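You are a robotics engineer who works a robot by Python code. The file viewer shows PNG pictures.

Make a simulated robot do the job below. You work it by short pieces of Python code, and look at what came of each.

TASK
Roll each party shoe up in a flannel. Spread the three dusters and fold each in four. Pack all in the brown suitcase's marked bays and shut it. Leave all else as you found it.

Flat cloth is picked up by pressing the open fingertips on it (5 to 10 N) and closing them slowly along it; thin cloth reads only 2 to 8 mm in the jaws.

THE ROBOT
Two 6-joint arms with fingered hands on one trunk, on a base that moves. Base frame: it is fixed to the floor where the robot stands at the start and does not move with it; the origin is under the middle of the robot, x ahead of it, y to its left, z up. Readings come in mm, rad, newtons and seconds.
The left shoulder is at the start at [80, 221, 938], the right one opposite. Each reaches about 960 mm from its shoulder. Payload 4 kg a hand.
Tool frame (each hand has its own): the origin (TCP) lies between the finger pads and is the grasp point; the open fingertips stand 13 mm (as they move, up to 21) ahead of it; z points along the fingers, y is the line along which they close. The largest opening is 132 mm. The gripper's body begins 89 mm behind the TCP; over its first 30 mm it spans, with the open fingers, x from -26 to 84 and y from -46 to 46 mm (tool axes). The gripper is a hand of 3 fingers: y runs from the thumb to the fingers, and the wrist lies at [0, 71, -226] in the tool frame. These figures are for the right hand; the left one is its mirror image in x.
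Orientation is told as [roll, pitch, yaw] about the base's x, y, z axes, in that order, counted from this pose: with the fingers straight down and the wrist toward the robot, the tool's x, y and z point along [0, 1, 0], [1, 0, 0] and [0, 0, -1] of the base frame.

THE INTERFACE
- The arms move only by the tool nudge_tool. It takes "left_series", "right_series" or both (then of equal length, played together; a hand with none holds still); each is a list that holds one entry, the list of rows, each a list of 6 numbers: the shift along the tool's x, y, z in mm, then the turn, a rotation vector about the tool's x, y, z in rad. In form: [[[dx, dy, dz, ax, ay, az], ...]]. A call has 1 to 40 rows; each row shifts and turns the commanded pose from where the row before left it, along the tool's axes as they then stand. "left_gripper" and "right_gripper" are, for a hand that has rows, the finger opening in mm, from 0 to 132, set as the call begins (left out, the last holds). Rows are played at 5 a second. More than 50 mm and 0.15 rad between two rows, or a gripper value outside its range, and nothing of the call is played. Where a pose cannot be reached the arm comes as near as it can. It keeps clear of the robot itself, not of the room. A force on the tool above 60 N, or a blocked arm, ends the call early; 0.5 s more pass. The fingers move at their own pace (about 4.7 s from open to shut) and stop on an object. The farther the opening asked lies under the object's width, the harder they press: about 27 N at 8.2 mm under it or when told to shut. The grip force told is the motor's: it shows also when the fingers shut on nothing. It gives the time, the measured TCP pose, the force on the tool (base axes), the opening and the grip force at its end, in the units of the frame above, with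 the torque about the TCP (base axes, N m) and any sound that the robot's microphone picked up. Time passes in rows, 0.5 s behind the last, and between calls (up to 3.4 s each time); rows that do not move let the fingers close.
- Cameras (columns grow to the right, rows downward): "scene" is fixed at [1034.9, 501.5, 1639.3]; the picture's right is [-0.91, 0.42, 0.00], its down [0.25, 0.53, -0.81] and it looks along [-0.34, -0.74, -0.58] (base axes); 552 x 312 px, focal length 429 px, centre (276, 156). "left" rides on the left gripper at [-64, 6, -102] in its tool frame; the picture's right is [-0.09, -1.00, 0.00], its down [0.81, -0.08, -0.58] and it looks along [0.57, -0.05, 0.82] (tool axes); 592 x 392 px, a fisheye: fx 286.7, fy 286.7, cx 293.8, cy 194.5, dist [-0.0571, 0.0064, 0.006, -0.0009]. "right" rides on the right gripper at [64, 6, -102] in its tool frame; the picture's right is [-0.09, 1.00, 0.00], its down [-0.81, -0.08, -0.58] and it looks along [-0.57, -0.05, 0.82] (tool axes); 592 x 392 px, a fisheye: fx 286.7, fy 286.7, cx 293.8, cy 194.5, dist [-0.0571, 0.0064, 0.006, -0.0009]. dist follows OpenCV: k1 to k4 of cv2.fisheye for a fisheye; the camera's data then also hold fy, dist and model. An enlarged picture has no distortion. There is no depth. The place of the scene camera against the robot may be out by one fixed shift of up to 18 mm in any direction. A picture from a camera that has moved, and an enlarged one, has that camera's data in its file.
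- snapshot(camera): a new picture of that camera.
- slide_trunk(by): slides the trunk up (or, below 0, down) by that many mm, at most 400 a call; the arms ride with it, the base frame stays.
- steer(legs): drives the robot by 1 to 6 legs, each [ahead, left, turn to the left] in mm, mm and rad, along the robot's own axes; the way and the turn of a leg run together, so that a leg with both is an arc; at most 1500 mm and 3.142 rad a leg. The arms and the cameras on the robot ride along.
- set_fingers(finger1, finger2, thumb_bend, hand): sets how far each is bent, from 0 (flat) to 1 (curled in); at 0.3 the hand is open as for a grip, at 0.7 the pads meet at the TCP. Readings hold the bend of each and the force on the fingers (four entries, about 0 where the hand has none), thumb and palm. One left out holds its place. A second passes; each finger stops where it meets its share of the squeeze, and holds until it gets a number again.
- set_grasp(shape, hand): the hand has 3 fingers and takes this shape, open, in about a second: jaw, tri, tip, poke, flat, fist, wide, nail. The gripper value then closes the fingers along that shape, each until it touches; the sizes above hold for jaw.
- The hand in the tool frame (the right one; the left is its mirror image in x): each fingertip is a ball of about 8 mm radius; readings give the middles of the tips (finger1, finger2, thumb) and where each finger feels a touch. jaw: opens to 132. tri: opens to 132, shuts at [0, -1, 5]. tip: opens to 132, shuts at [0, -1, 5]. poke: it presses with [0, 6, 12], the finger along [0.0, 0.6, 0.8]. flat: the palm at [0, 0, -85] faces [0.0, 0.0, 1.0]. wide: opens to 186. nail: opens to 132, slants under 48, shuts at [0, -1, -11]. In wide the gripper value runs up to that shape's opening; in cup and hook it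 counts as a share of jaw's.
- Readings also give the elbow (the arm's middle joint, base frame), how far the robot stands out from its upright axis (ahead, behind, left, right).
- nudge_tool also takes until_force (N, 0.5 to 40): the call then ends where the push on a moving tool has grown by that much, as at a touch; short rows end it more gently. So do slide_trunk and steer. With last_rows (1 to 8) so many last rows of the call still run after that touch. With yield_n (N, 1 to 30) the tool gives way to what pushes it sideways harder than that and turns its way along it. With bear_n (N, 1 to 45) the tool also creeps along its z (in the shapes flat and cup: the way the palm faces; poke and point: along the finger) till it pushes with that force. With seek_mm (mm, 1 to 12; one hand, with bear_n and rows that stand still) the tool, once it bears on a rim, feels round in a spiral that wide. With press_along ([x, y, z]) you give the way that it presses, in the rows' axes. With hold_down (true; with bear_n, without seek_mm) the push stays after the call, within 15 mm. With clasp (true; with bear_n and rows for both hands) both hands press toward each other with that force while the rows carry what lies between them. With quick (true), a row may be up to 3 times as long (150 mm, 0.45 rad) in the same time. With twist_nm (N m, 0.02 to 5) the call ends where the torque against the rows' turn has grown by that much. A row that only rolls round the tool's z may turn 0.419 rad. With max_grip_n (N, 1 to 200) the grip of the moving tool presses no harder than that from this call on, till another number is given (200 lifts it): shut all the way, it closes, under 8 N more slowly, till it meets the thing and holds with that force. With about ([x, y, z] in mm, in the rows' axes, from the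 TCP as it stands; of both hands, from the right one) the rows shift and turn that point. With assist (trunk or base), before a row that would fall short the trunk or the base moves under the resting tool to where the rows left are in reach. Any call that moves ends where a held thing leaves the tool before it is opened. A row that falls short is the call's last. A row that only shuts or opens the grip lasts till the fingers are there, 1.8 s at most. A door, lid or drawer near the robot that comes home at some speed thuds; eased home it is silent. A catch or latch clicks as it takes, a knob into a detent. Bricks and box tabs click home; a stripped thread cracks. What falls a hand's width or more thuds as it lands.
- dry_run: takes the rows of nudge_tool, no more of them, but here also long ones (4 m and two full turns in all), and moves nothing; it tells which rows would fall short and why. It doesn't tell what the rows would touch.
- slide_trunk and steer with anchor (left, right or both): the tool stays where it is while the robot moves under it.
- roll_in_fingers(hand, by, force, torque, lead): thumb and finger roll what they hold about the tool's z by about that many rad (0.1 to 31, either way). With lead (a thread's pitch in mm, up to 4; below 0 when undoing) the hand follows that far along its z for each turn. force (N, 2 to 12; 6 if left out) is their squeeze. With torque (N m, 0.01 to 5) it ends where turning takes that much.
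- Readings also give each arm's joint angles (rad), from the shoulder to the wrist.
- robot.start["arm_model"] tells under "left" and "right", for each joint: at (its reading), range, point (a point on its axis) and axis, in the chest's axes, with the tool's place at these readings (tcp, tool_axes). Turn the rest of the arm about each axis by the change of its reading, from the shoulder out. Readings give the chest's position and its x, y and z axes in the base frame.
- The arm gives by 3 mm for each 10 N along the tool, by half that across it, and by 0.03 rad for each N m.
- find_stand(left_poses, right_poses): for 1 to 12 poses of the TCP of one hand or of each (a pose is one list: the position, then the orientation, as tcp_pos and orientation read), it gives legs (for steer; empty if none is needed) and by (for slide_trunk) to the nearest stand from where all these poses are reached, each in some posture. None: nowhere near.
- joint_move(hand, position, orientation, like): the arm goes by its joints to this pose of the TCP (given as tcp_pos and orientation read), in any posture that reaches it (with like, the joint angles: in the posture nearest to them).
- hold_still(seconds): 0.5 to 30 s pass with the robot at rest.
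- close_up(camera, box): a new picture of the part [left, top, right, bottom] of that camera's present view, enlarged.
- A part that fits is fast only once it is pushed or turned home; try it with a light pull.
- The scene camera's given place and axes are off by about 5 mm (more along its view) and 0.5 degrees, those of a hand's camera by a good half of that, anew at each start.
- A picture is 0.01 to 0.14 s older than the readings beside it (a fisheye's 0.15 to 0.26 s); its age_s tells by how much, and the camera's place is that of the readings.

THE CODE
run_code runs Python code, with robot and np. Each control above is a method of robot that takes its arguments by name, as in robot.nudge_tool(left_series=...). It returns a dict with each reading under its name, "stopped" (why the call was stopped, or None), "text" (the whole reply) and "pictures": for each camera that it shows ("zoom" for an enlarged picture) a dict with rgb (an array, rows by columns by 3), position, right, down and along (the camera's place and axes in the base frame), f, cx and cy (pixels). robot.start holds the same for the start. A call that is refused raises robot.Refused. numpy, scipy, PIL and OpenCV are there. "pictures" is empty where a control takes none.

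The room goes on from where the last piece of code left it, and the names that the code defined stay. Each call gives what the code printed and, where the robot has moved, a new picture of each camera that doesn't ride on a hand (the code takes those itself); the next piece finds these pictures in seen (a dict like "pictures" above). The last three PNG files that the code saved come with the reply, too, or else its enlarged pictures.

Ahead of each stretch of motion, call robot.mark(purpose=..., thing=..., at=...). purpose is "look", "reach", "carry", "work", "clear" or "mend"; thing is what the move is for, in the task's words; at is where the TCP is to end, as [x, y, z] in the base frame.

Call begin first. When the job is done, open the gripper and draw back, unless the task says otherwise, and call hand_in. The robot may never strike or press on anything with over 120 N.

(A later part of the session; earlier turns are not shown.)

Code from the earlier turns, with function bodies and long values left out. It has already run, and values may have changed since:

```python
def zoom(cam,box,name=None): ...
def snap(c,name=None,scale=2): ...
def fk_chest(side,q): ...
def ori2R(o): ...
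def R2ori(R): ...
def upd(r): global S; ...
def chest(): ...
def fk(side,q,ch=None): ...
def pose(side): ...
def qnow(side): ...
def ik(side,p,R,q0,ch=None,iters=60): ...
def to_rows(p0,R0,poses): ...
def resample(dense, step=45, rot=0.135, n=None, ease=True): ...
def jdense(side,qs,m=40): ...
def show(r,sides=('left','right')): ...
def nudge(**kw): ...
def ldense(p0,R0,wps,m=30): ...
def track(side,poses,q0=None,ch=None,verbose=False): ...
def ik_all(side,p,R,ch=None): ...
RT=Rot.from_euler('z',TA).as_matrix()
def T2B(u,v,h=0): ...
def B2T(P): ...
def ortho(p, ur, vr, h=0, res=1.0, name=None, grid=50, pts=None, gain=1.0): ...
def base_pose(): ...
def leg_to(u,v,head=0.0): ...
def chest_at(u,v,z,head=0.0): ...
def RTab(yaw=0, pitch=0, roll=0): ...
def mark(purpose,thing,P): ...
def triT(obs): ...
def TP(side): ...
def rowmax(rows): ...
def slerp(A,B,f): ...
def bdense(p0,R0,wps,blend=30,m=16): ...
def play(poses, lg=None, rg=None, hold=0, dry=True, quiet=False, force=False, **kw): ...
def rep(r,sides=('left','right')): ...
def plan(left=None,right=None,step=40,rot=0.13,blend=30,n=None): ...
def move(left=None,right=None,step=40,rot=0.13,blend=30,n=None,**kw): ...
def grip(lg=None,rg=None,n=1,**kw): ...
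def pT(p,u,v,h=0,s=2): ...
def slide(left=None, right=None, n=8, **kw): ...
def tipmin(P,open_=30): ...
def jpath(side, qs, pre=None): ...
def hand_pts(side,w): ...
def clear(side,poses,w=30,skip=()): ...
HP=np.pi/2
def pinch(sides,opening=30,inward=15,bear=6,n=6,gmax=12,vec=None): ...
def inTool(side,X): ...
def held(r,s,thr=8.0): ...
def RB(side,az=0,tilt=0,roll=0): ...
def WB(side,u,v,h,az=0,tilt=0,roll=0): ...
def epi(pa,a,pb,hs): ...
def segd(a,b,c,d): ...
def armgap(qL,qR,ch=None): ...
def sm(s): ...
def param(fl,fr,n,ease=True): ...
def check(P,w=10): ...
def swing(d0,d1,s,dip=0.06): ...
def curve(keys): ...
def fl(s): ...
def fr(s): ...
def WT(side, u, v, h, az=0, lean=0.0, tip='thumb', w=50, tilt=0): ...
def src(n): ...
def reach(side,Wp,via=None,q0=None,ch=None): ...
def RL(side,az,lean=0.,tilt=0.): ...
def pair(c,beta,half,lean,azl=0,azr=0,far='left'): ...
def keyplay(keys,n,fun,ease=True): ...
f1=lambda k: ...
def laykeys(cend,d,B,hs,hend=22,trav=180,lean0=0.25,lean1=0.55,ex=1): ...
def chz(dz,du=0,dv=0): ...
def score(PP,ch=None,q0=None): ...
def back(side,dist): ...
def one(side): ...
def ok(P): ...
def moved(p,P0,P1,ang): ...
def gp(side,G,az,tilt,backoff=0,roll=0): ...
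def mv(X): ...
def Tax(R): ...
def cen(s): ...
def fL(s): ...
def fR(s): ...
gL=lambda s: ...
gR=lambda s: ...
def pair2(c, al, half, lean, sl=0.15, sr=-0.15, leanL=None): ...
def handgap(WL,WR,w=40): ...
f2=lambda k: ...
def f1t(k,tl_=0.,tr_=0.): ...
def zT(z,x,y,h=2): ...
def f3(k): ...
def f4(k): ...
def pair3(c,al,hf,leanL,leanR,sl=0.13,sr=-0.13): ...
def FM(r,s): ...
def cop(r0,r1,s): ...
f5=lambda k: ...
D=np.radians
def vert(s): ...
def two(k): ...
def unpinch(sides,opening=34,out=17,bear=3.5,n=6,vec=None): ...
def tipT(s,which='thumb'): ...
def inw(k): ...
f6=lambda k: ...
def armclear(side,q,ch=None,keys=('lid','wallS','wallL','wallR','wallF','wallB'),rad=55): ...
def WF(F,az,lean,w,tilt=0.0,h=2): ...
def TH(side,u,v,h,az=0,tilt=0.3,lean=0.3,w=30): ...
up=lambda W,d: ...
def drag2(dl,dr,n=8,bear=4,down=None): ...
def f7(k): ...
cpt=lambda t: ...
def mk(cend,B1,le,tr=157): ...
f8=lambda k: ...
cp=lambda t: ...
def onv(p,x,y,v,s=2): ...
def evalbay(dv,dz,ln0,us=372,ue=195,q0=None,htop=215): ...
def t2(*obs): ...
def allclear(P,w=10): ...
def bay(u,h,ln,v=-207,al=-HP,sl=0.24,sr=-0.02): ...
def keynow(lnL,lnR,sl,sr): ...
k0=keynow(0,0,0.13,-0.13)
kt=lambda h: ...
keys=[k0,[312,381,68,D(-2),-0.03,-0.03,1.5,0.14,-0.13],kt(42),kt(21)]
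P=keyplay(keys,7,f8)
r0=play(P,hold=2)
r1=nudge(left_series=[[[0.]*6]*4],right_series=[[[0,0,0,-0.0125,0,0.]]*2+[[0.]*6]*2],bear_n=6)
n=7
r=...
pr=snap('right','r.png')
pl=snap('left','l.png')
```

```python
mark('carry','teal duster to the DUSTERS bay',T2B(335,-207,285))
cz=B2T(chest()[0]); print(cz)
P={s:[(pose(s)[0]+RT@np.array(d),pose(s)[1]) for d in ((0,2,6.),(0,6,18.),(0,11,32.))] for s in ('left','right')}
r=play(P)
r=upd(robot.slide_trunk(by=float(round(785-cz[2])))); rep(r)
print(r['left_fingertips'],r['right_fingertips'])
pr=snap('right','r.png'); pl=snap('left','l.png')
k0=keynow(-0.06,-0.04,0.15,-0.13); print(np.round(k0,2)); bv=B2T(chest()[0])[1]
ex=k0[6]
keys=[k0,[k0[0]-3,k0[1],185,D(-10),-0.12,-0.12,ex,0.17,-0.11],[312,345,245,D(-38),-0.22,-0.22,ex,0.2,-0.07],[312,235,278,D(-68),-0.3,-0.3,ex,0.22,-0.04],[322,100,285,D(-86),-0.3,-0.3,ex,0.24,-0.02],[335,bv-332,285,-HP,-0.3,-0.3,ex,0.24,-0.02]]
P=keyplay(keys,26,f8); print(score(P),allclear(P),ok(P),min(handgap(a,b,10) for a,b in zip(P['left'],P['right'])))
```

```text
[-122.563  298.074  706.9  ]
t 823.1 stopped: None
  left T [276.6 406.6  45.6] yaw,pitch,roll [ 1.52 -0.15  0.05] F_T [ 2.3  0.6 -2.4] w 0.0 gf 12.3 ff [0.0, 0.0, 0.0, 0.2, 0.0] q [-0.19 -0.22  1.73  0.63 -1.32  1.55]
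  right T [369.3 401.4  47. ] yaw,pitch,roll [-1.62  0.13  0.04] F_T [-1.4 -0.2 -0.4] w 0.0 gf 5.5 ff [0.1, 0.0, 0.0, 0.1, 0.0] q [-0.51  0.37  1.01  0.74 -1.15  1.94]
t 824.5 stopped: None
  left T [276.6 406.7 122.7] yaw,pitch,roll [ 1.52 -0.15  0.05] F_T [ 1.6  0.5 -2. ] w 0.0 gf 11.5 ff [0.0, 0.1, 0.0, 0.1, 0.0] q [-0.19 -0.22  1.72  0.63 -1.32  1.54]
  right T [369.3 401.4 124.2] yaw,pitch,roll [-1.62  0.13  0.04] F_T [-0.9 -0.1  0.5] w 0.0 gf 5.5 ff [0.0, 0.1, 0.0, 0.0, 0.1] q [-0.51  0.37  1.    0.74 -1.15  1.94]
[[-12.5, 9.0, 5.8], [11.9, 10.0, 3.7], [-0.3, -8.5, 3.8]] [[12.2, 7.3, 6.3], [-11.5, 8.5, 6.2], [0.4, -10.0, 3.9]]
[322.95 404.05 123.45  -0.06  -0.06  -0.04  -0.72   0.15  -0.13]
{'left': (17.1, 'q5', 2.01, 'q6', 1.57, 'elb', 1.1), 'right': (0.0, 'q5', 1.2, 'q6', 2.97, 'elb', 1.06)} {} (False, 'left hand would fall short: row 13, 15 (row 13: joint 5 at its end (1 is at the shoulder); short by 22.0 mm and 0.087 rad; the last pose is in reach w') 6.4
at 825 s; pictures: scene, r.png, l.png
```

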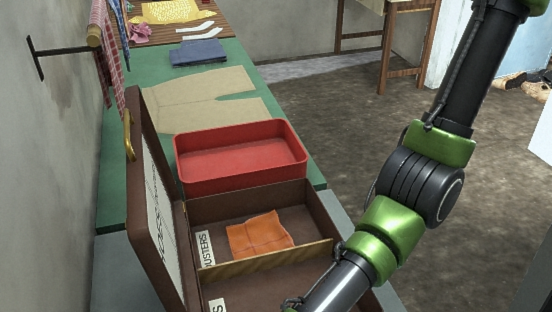

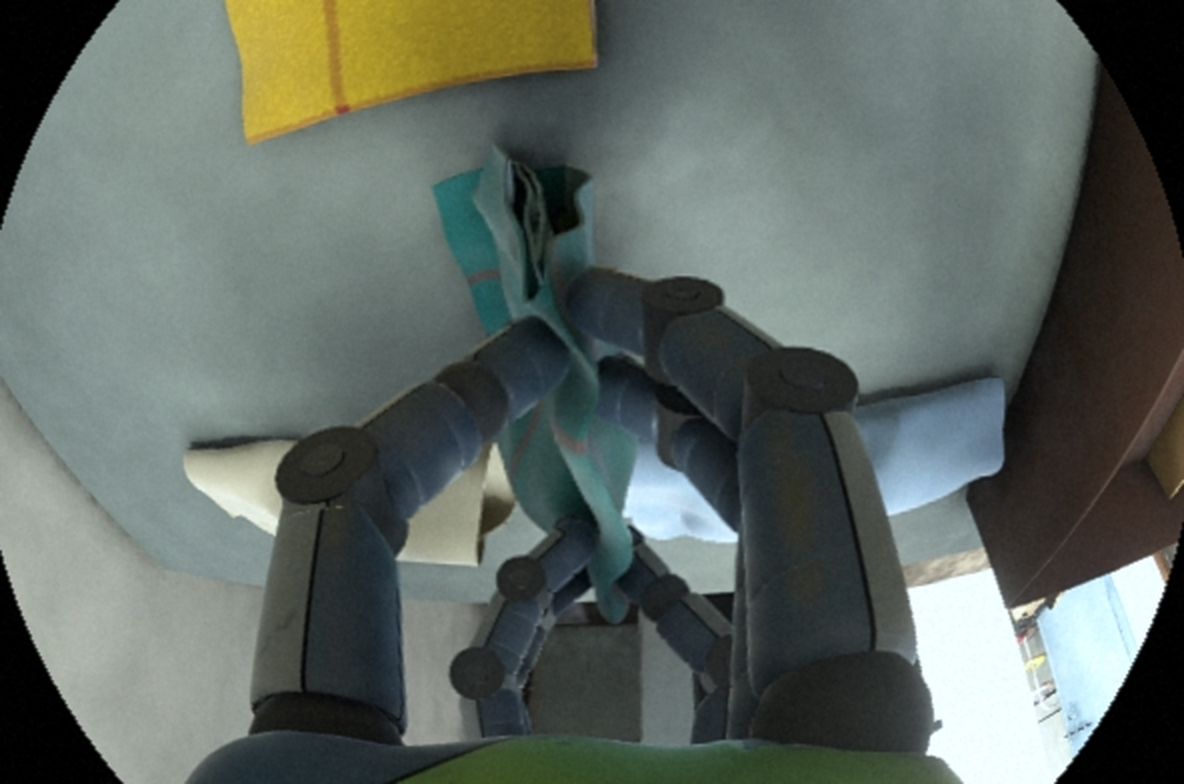

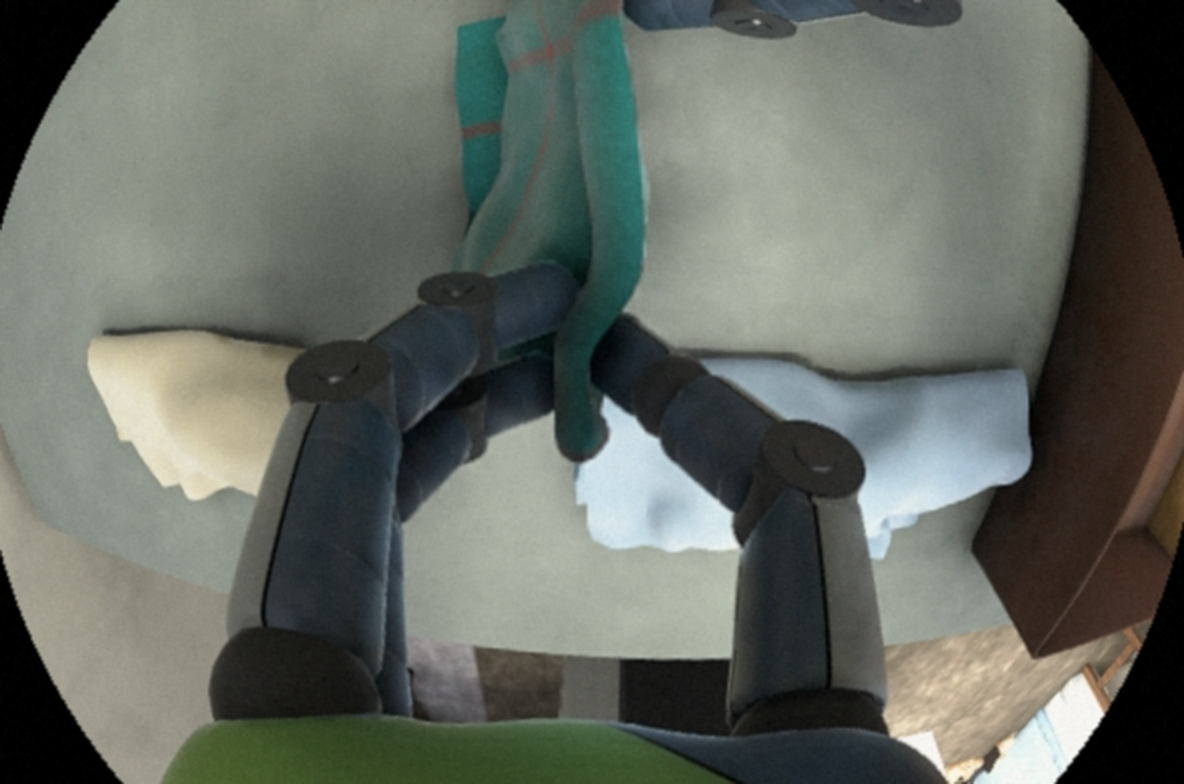

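```python
ex=0.3
def carrykeys(k0,bv,ex,uu=0,dh=0):
    return [k0,[k0[0]+8,k0[1]-15,175,D(-10),-0.12,-0.12,ex,0.17,-0.11],[345+uu,bv+10,220+dh,D(-28),-0.2,-0.2,ex,0.19,-0.09],[345+uu,bv-100,262+dh,D(-55),-0.28,-0.28,ex,0.21,-0.06],[338,bv-220,280,D(-79),-0.3,-0.3,ex,0.22,-0.04],[335,bv-332,283,-HP,-0.3,-0.3,ex,0.23,-0.03]]
for uu,dh in ((0,0),(-12,0),(10,0),(0,-10)):
    P=keyplay(carrykeys(k0,bv,ex,uu,dh),26,f8); print(uu,dh,score(P),allclear(P),ok(P),min(handgap(a,b,10) for a,b in zip(P['left'],P['right'])))
print([B2T(p).round() .tolist() for p,R in P['right']][8:20])
```

```text
0 0 {'left': (0.0, 'q5', 1.94, 'q6', 1.57, 'elb', 1.09), 'right': (0.1, 'q5', 1.2, 'q6', 2.57, 'elb', 1.06)} {} (True, 'every row is in reach') 8.4
-12 0 {'left': (0.0, 'q5', 1.94, 'q6', 1.57, 'elb', 1.09), 'right': (0.1, 'q5', 1.2, 'q6', 2.57, 'elb', 1.05)} {} (True, 'every row is in reach') 8.4
10 0 {'left': (0.0, 'q5', 1.94, 'q6', 1.57, 'elb', 1.09), 'right': (0.0, 'q5', 1.2, 'q6', 2.57, 'elb', 1.06)} {} (True, 'every row is in reach') 8.4
0 -10 {'left': (0.0, 'q5', 1.94, 'q6', 1.57, 'elb', 1.09), 'right': (0.1, 'q5', 1.2, 'q6', 2.57, 'elb', 1.06)} {} (True, 'every row is in reach') 8.4
[[386.0, 274.0, 214.0], [384.0, 249.0, 223.0], [381.0, 224.0, 232.0], [377.0, 199.0, 240.0], [374.0, 173.0, 248.0], [370.0, 148.0, 255.0], [366.0, 123.0, 262.0], [360.0, 99.0, 269.0], [355.0, 75.0, 274.0], [350.0, 53.0, 278.0], [347.0, 31.0, 280.0], [344.0, 11.0, 281.0]]
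at 825 s; pictures: scene
```

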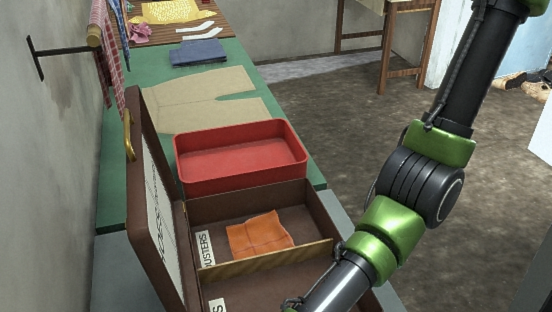

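```python
P=keyplay(carrykeys(k0,bv,ex,-10,12),26,f8); print(score(P),allclear(P),ok(P))
if ok(P)[0]:
    r=play(P); print(r['left_fingertips'],r['right_fingertips'])
    r=upd(robot.steer(legs=[leg_to(-122,126)])); rep(r)
zz=zoom('scene',[175,160,325,290],'z1.png'); pr=snap('right','r.png'); pl=snap('left','l.png')
```

```text
{'left': (0.0, 'q5', 1.94, 'q6', 1.57, 'elb', 1.09), 'right': (0.1, 'q5', 1.21, 'q6', 2.57, 'elb', 1.05)} {} (True, 'every row is in reach')
t 830.5 stopped: None
  left T [333.2  11.  284.1] yaw,pitch,roll [-0.08 -0.29 -0.24] F_T [ 1.4 -1.1 -1.3] w 0.0 gf 12.4 ff [0.0, 0.0, 0.1, 0.0, 0.0] q [-0.88  0.62  1.11  0.44 -1.83  0.85]
  right T [336.9 -82.8 283.3] yaw,pitch,roll [-3.12 -0.3   0.03] F_T [-0.5  1.9  0.1] w 0.0 gf 5.1 ff [0.0, 0.0, 0.1, 0.0, 0.0] q [ 0.6  -0.21  2.09  0.6  -1.07  2.48]
[[-12.5, 9.0, 5.8], [12.6, 8.7, 3.5], [-0.3, -8.5, 3.8]] [[12.2, 7.3, 6.3], [-11.9, 8.3, 5.2], [0.2, -8.5, 4.7]]
t 833.0 stopped: None
  left T [ 331.8 -155.2  284.6] yaw,pitch,roll [-0.08 -0.29 -0.24] F_T [ 0.9 -0.5 -1.6] w 0.0 gf 11.8 ff [0.0, 0.0, 0.0, 0.1, 0.1] q [-0.88  0.61  1.12  0.44 -1.83  0.85]
  right T [ 335.3 -249.3  283.7] yaw,pitch,roll [-3.13 -0.3   0.03] F_T [-0.7  1.7  0.1] w 0.0 gf 6.1 ff [0.1, 0.1, 0.0, 0.0, 0.0] q [ 0.59 -0.21  2.1   0.6  -1.07  2.48]
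at 834 s; pictures: scene, z1.png, r.png, l.png
```

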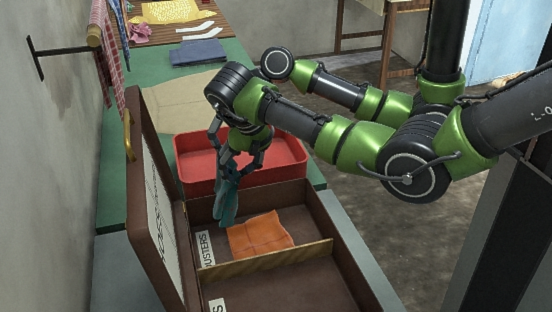

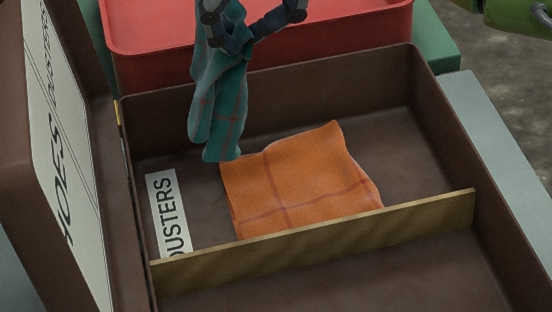

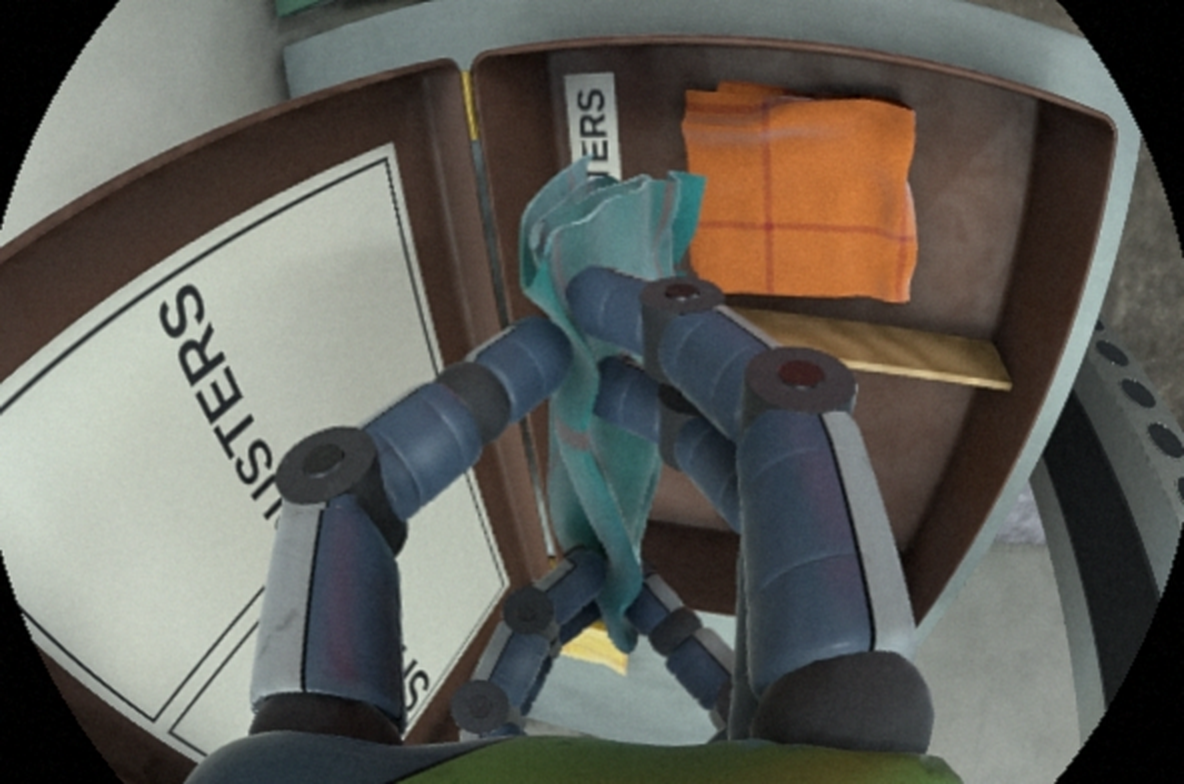

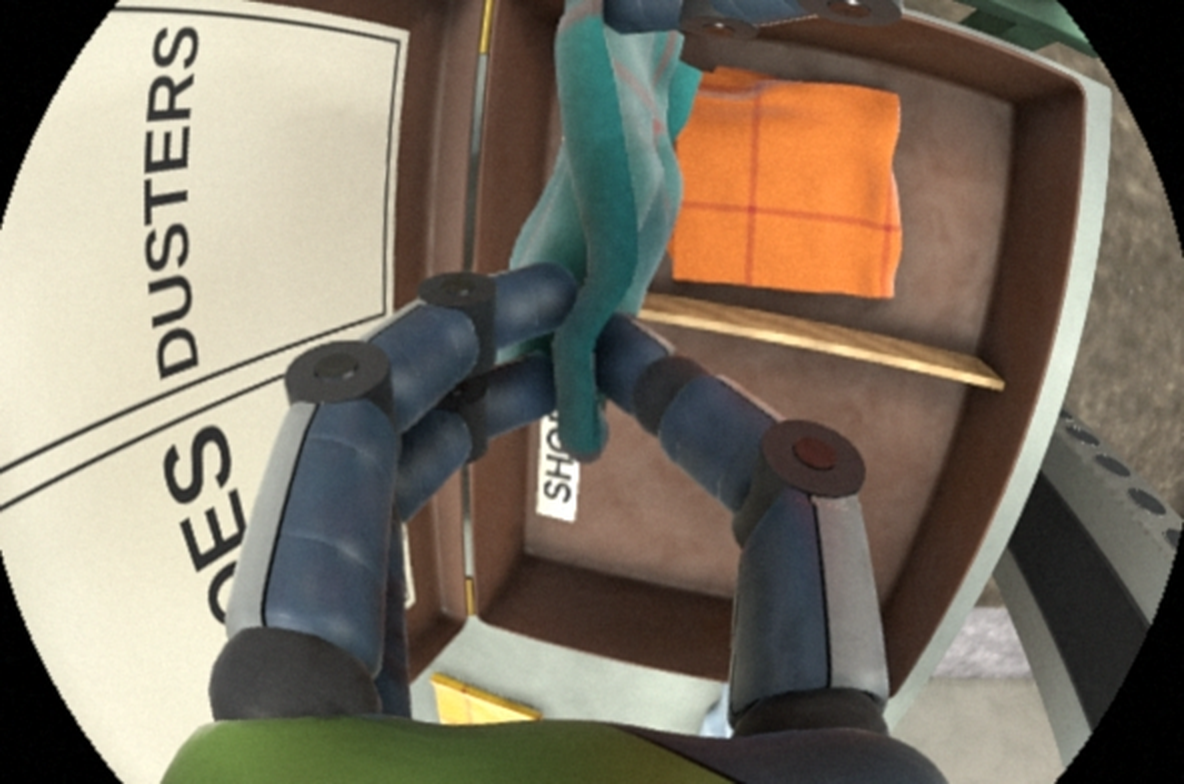

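```python
print(onv(zz,203,160,-140,1),onv(zz,240,160,-140,1),onv(zz,190,135,-265,1))
print('corner',t2((pr,706,178),(pl,700,68)))
z2=zoom('scene',[205,170,255,235],'z2.png'); z3=zoom('right',[240,60,380,200],'z3.png')
```

```text
[ 371.5 -140.   152.7] [ 336.  -140.   142.7] [ 369.8 -265.    70.6]
corner (array([ 327.8, -249.4,  140.5]), array([2.5, 2.5]))
at 834 s; pictures: z2.png, z3.png
```

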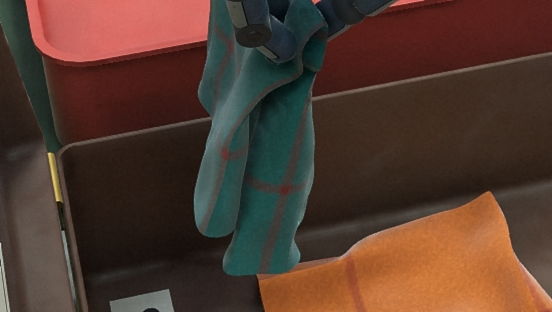

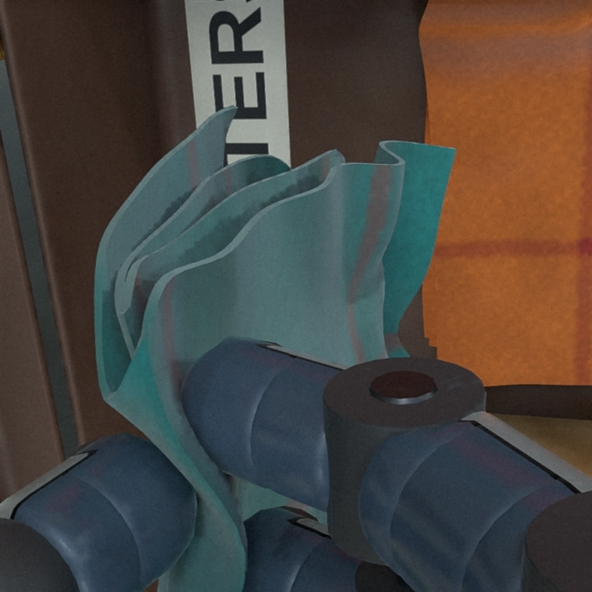

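```python
mark('carry','teal duster into the DUSTERS bay',T2B(228,-209,46))
r=upd(robot.slide_trunk(by=-62))
def bay(u,h,ln,v=-207,al=-HP,sl=0.24,sr=-0.02,ex=0.3): return [u,v,h,al,ln,ln,ex,sl,sr]
kA=[keynow(-0.3,-0.3,0.23,-0.03),bay(372,206,-0.3,v=-206),bay(396,174,-0.3,v=-208)]
PA=keyplay(kA,6,f8); print(allclear(PA)); r=play(PA)
zz=zoom('scene',[185,180,295,275],'z1.png')
kB=[bay(396,174,-0.3,v=-208),bay(364,152,-0.3,v=-208),bay(330,128,-0.3,v=-209),bay(288,96,-0.29,v=-210),bay(262,76,-0.28,v=-210)]
PB=keyplay(kB,11,f8); r=play(PB)
zz=zoom('scene',[185,195,325,275],'z2.png'); pr=snap('right','r.png'); pl=snap('left','l.png')
```

```text
{'l:lid': 24.0, 'l:lid0': 9.1, 'l:lid1': 17.6, 'l:lid3': 24.8, 'r:lid0': 10.3, 'r:lid1': 18.7}
t 837.1 stopped: None
  left T [ 396.8 -161.3  172.6] yaw,pitch,roll [-0.07 -0.29 -0.25] F_T [ 0.9 -0.8 -1.3] w 0.0 gf 11.6 ff [0.0, 0.0, 0.1, 0.1, 0.1] q [-0.8   0.84  0.55  0.42 -1.55  0.64]
  right T [ 396.4 -255.2  173.5] yaw,pitch,roll [-3.13 -0.3   0.02] F_T [-0.8  1.4 -0.2] w 0.0 gf 5.6 ff [0.0, 0.0, 0.0, 0.0, 0.0] q [ 0.5  -0.09  1.84  0.57 -0.9   2.48]
t 840.1 stopped: None
  left T [ 261.4 -162.1   76.5] yaw,pitch,roll [-0.07 -0.28 -0.25] F_T [ 1.3 -2.1 -0.8] w 0.0 gf 12.3 ff [0.0, 0.0, 0.0, 0.0, 0.0] q [-0.97  0.56  0.78  0.46 -1.44  0.77]
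  right T [ 261.7 -257.1   75.6] yaw,pitch,roll [-3.13 -0.29  0.02] F_T [-1.   3.   0.6] w 0.0 gf 12.0 ff [0.0, 0.0, 0.1, 0.0, 0.1] q [ 0.77 -0.34  1.78  0.9  -0.86  1.96]
at 840 s; pictures: scene, z2.png, r.png, l.png
```

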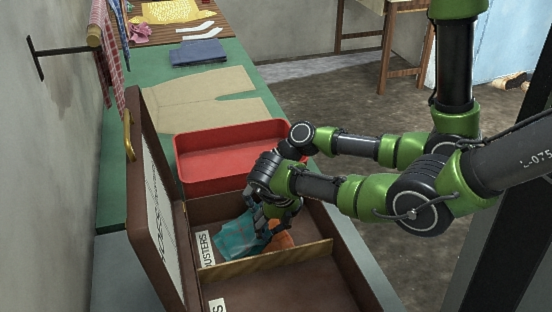

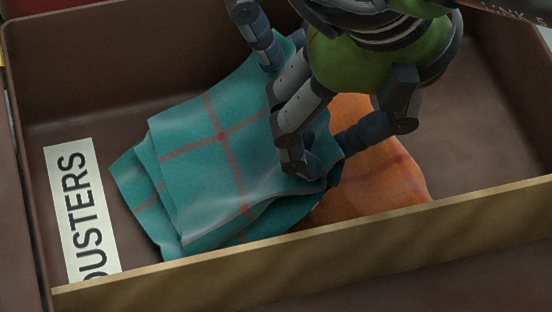

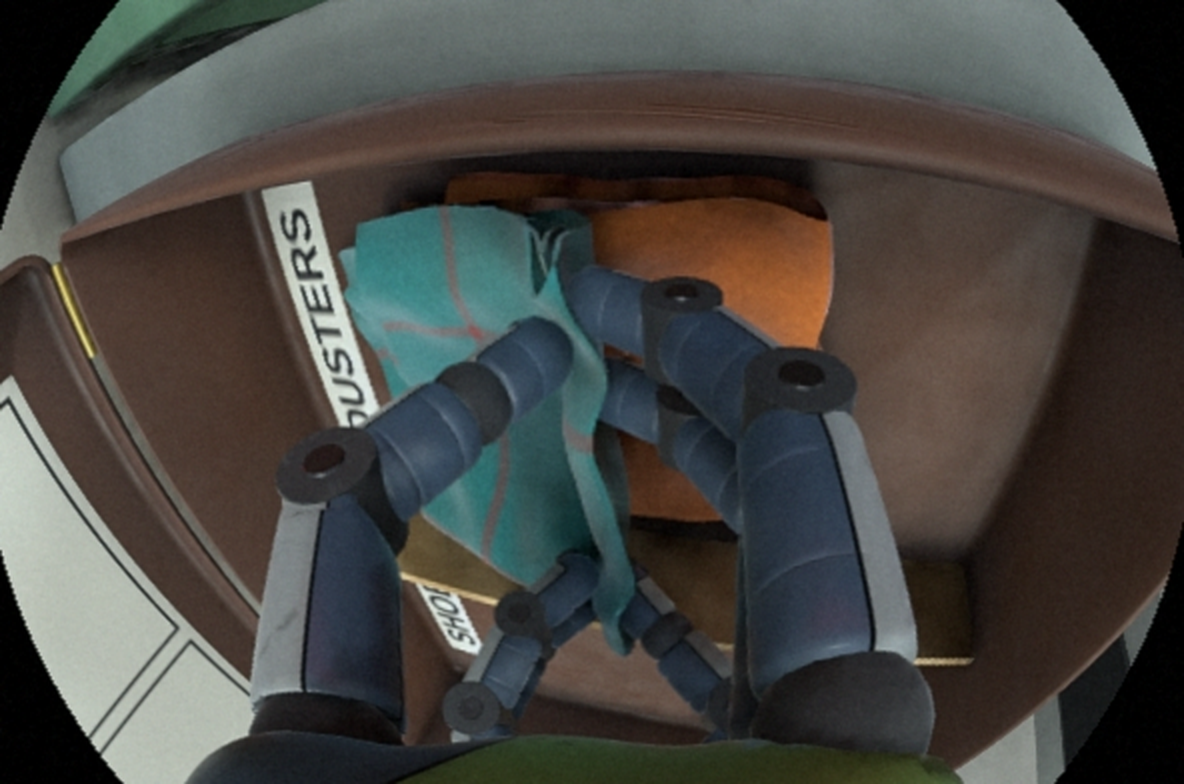

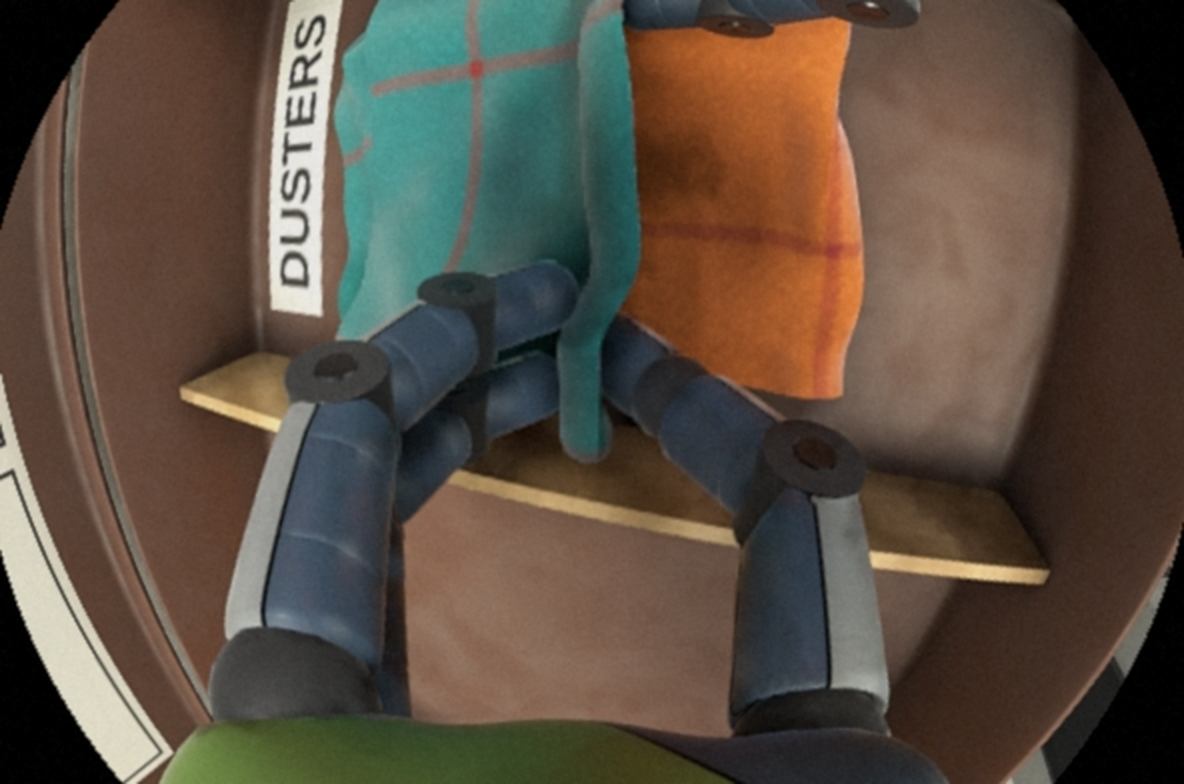

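```python
kC=[bay(262,76,-0.28,v=-210),bay(243,58,-0.29,v=-211),bay(226,44,-0.3,v=-212)]
PC_=keyplay(kC,6,f8); print(allclear(PC_)); r=play(PC_,until_force=5)
zz=zoom('scene',[185,195,325,275],'z2.png'); pr=snap('right','r.png'); pl=snap('left','l.png')
```

```text
{'l:div': 22.8, 'r:wallR': 21.8}
t 842.5 stopped: None
  left T [ 226.3 -164.2   44.4] yaw,pitch,roll [-0.07 -0.28 -0.25] F_T [ 1.9 -1.9 -1.2] w 0.0 gf 12.2 ff [0.1, 0.1, 0.1, 0.0, 0.0] q [-1.03  0.54  0.71  0.47 -1.33  0.79]
  right T [ 226.1 -259.    44.2] yaw,pitch,roll [-3.14 -0.29  0.02] F_T [-0.8  2.5 -0.3] w 0.0 gf 12.4 ff [0.0, 0.1, 0.0, 0.0, 0.0] q [ 0.9  -0.38  1.7   1.02 -0.89  1.75]
at 843 s; pictures: scene, z2.png, r.png, l.png
```

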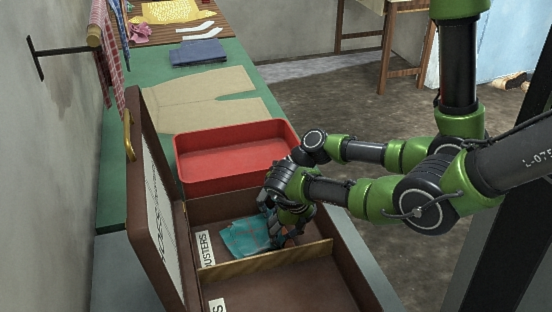

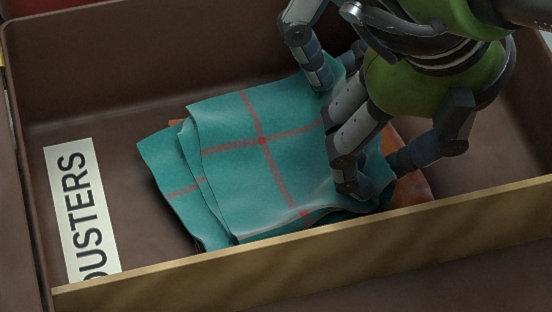

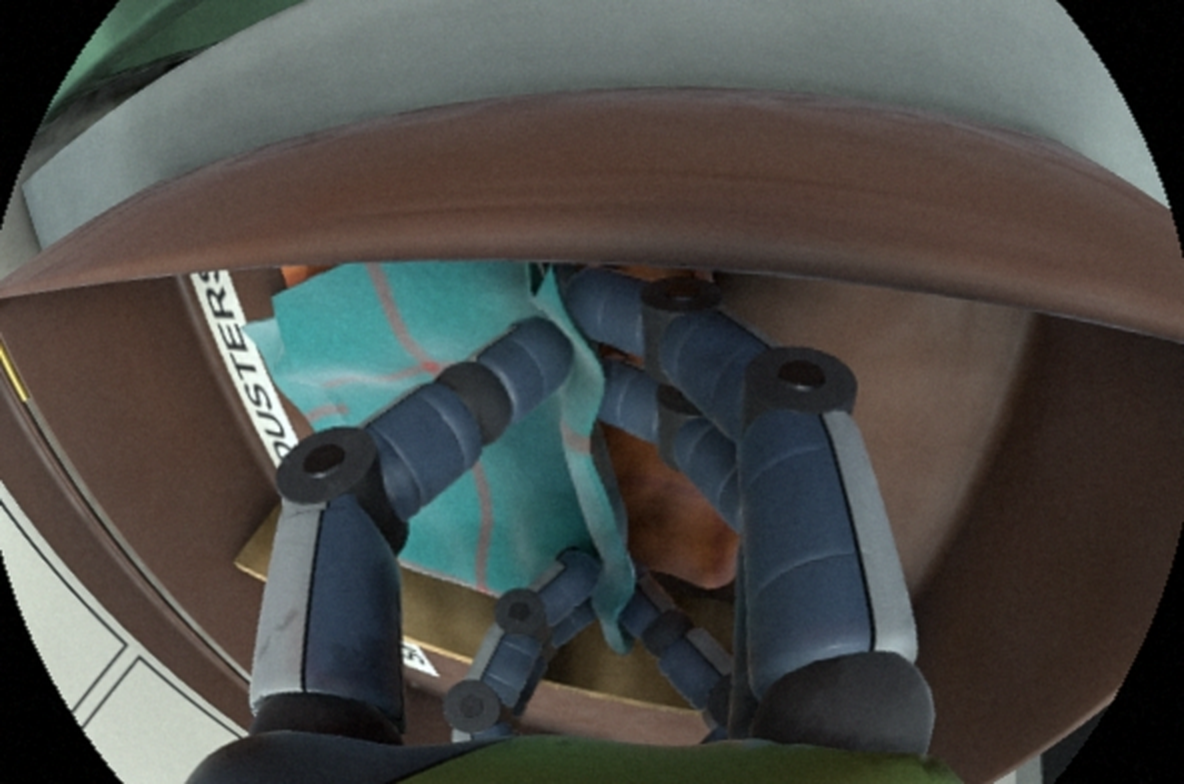

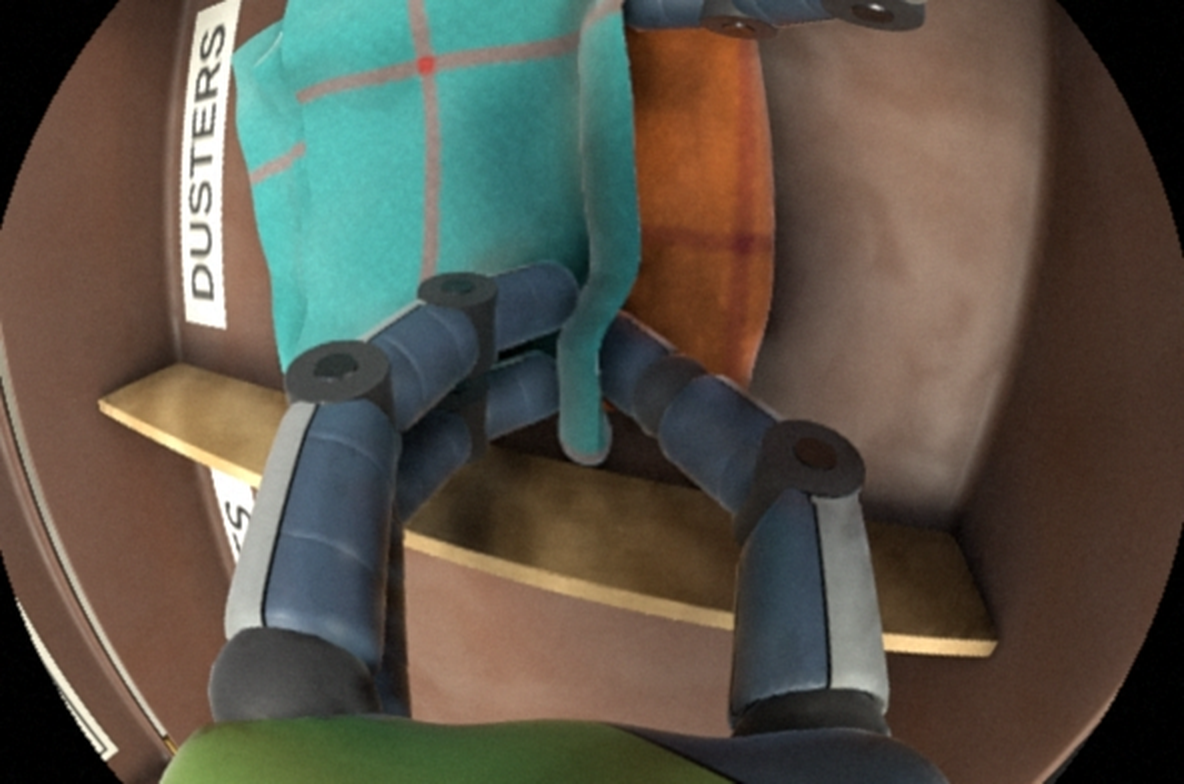

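```python
mark('clear','teal duster',T2B(211,-212,145))
P={s:[(pose(s)[0]+RT@np.array(d),pose(s)[1]) for d in ((-1,0,1.),(-2,0,3.),(-4,0,5.),(-8,0,8.),(-13,0,13.),(-17,0,20.))] for s in ('left','right')}
print(allclear(P,28),ok(P))
if ok(P)[0]:
    r=play(P,lg=28,rg=28)
    zz=zoom('scene',[185,195,325,275],'z1.png')
    cz=B2T(chest()[0])[2]; r=upd(robot.slide_trunk(by=float(int(805-cz)))); rep(r)
zz=zoom('scene',[185,195,325,275],'z2.png'); pr=snap('right','r.png'); pl=snap('left','l.png')
```

```text
{'l:wallF': 22.1, 'l:div': 22.7, 'r:wallR': 22.5, 'r:wallF': 21.6} (True, 'every row is in reach')
t 845.0 stopped: None
  left T [ 208.2 -162.    63.5] yaw,pitch,roll [-0.07 -0.29 -0.25] F_T [ 1.2  0.6 -1.3] w 28.2 gf 0.0 ff [0.0, 0.0, 0.0, 0.0, 0.0] q [-1.06  0.45  0.91  0.45 -1.42  0.87]
  right T [ 209.  -259.4   64.8] yaw,pitch,roll [ 3.14 -0.29  0.02] F_T [-0.3 -0.3 -0.3] w 29.9 gf 0.0 ff [0.1, 0.0, 0.0, 0.1, 0.0] q [ 0.96 -0.42  1.8   1.   -0.96  1.76]
t 846.6 stopped: None
  left T [ 208.7 -162.   145.1] yaw,pitch,roll [-0.07 -0.29 -0.25] F_T [ 0.5  0.8 -1.3] w 28.2 gf 0.0 ff [0.0, 0.0, 0.0, 0.0, 0.0] q [-1.06  0.45  0.91  0.45 -1.42  0.86]
  right T [ 209.  -259.3  145.7] yaw,pitch,roll [ 3.14 -0.29  0.02] F_T [-0.6 -0.2  0. ] w 29.9 gf 0.1 ff [0.0, 0.1, 0.0, 0.1, 0.0] q [ 0.96 -0.42  1.79  1.   -0.96  1.76]
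at 847 s; pictures: scene, z2.png, r.png, l.png
```

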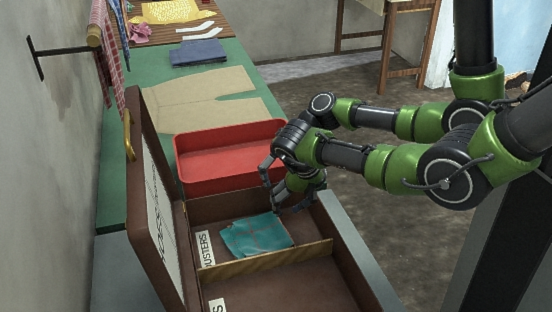

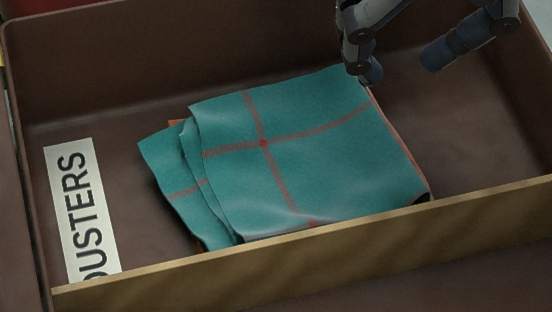

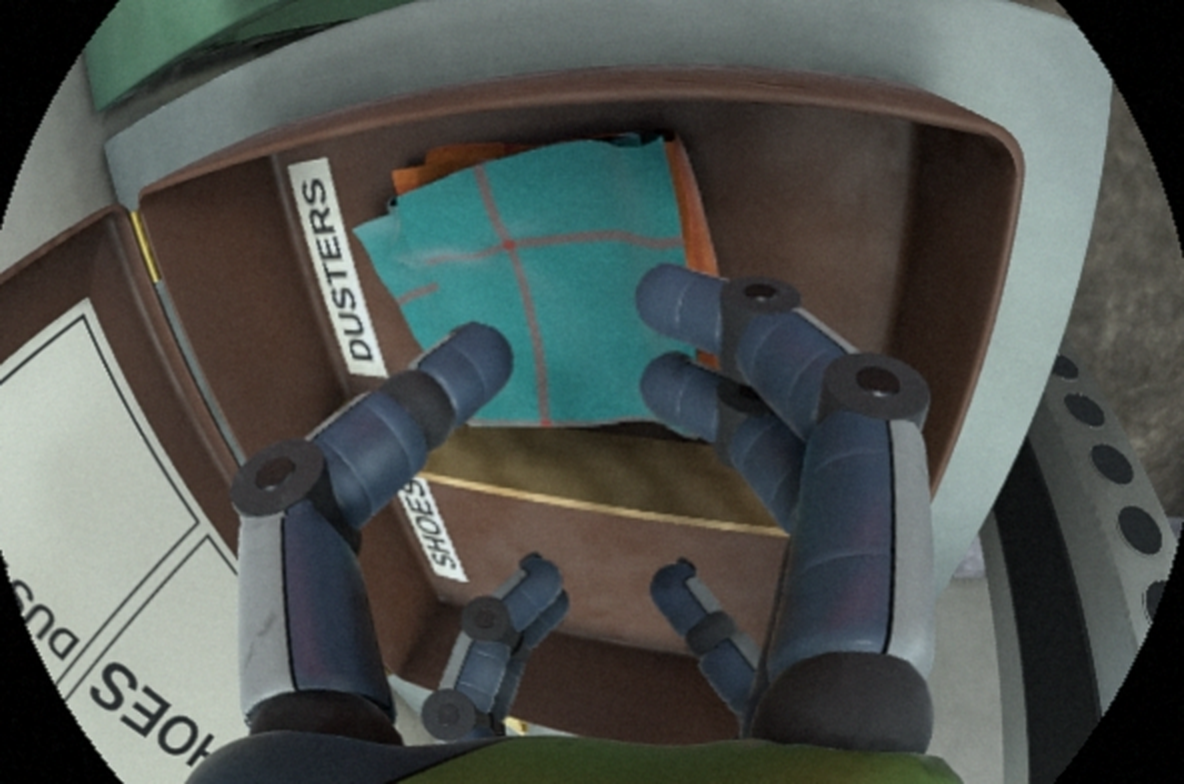

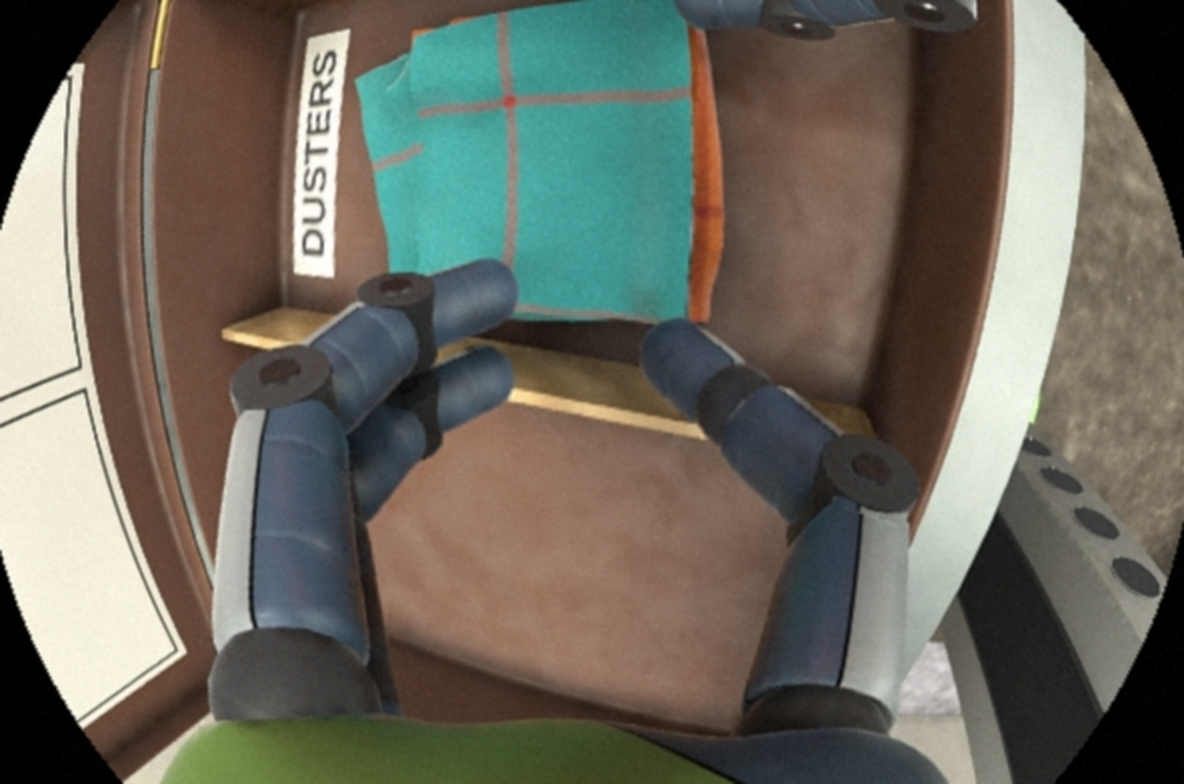

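```python
ortho(pl,(150,420),(-310,-100),h=28,res=0.4,name='o1.png',grid=25); ortho(pr,(150,420),(-310,-100),h=28,res=0.4,name='o2.png',grid=25)
print('bottom corner',t2((pl,356,77),(pr,354,230)),'top corner',t2((pl,413,38),(pr,397,198)),'cross',t2((pl,509,102),(pr,509,245)))
z3=zoom('scene',[212,205,300,262],'z3.png')
```

```text
bottom corner (array([ 367.9, -248.3,   30.4]), array([0.8, 0.8])) top corner (array([ 332.9, -264. ,   34.3]), array([0.7, 0.7])) cross (array([ 287.6, -232.3,   19. ]), array([0.7, 0.7]))
at 847 s; pictures: o1.png, o2.png, z3.png
```

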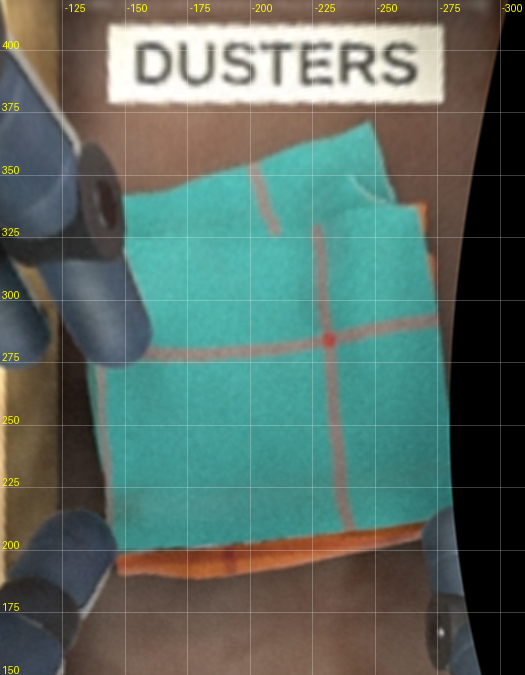

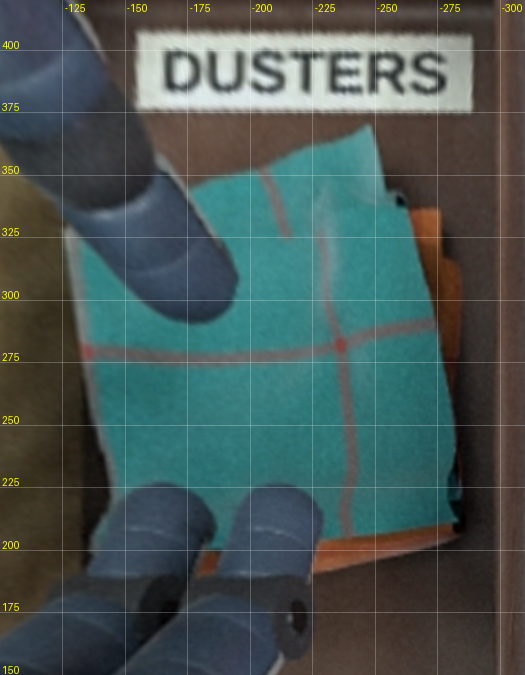

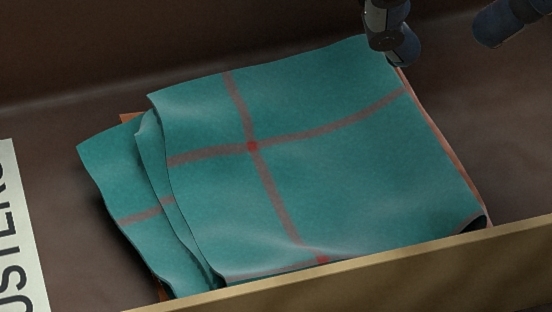

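```python
print('label',t2((pl,350,30),(pr,327,158)),t2((pl,334,277),(pr,386,375)),t2((pl,293,275),(pr,350,374)))
print('top pts',t2((pl,419,113),(pr,424,262)),t2((pl,505,12),(pr,478,166)),t2((pl,692,94),(pr,683,243)))
def FT(u,v,h,ln=-0.3,sr=-0.02,w=29):
    R=RL('right',-HP,ln,sr); return (T2B(u,v,h+8)-R@np.array([0,w/2+8,5.]),R)
WLp=f8(np.array([290,216,185,0,0,0,3,0.13,-0.13]))['left']
KL=[(T2B(235,-80,170),RL('left',D(-70),-0.2,0.2)),(T2B(245,80,185),RL('left',D(-30),-0.05,0.15)),WLp]
Pl=plan(left=KL,step=30); n=len(Pl['left']); print(n)
Pr=plan(right=[FT(270,-250,90),FT(292,-248,36)],step=20,n=n-6)
P={'left':Pl['left'],'right':[pose('right')]*6+Pr['right']}
print(len(P['right']),score(P),allclear(P,30),ok(P),min(handgap(a,b,30) for a,b in zip(P['left'],P['right'])))
print(allclear({'right':[FT(292,-248,20),FT(318,-238,20)]},30),score({'right':[FT(292,-248,20),FT(318,-238,20)]}))
```

```text
label (array([ 398.7, -284.2,    4.5]), array([0.7, 0.7])) (array([ 399.9, -137.7,    4.5]), array([0.3, 0.3])) (array([ 431.5, -137.1,    7.1]), array([0.5, 0.5]))
top pts (array([ 330.9, -227.3,   26.3]), array([0., 0.])) (array([ 289.8, -274.3,   30.1]), array([0.3, 0.3])) (array([ 206.3, -239. ,   28.6]), array([0.9, 0.9]))
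15
15 {'left': (0.0, 'q5', 1.52, 'q6', 1.7, 'elb', 0.97), 'right': (0.0, 'q5', 0.96, 'q6', 1.85, 'elb', 1.29)} {} (True, 'every row is in reach') 21.0
{'r:wallR': 15.6} {'right': (0.1, 'q5', 0.56, 'q6', 1.62, 'elb', 1.16)}
at 847 s; pictures: scene
```

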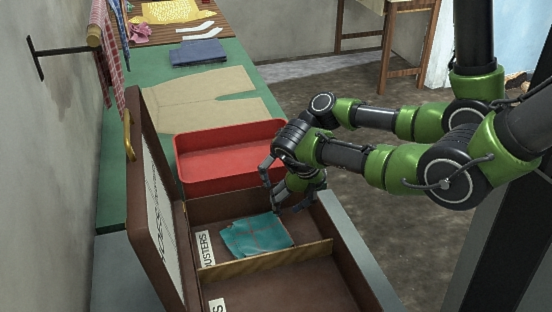

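```python
mark('mend','teal duster, evening its top layer',FT(292,-248,18)[0])
r0=play(P,lg=38,hold=2)
r1=move(right=[FT(290,-248,18)],step=7,hold=3)
print(np.array(r1['right_mean force'])-np.array(r0['right_mean force']))
zz=zoom('scene',[212,205,300,262],'z2.png'); pr=snap('right','r.png')
```

```text
t 851.0 stopped: None
  left T [240.8 215.4 186.7] yaw,pitch,roll [ 1.57 -0.13 -0.  ] F_T [ 1.2  0.9 -1.4] w 37.1 gf 0.2 ff [0.0, 0.0, 0.0, 0.0, 0.1] q [-0.25 -0.32  1.92  0.66 -1.34  1.7 ]
  right T [ 311.5 -247.    56.9] yaw,pitch,roll [-3.13 -0.3   0.02] F_T [-0.5  0.2  0.3] w 29.9 gf 0.0 ff [0.1, 0.0, 0.0, 0.1, 0.1] q [ 0.63 -0.16  1.3   1.18 -0.59  1.66]
  > left_mean force: [1.3, 0.55, -1.37]
  > right_mean force: [-0.56, 0.21, 0.27]
t 853.3 stopped: None
  right T [ 310.6 -248.4   37.6] yaw,pitch,roll [-3.13 -0.3   0.02] F_T [-0.2  0.1  0.8] w 29.1 gf 0.2 ff [0.0, 0.1, 0.0, 0.0, 0.1] q [ 0.64 -0.13  1.2   1.27 -0.57  1.55]
  > left_mean force: [1.1, 0.41, -1.28]
  > right_mean force: [-0.2, 0.27, 0.67]
[0.36 0.06 0.4 ]
at 853 s; pictures: scene, z2.png, r.png
```

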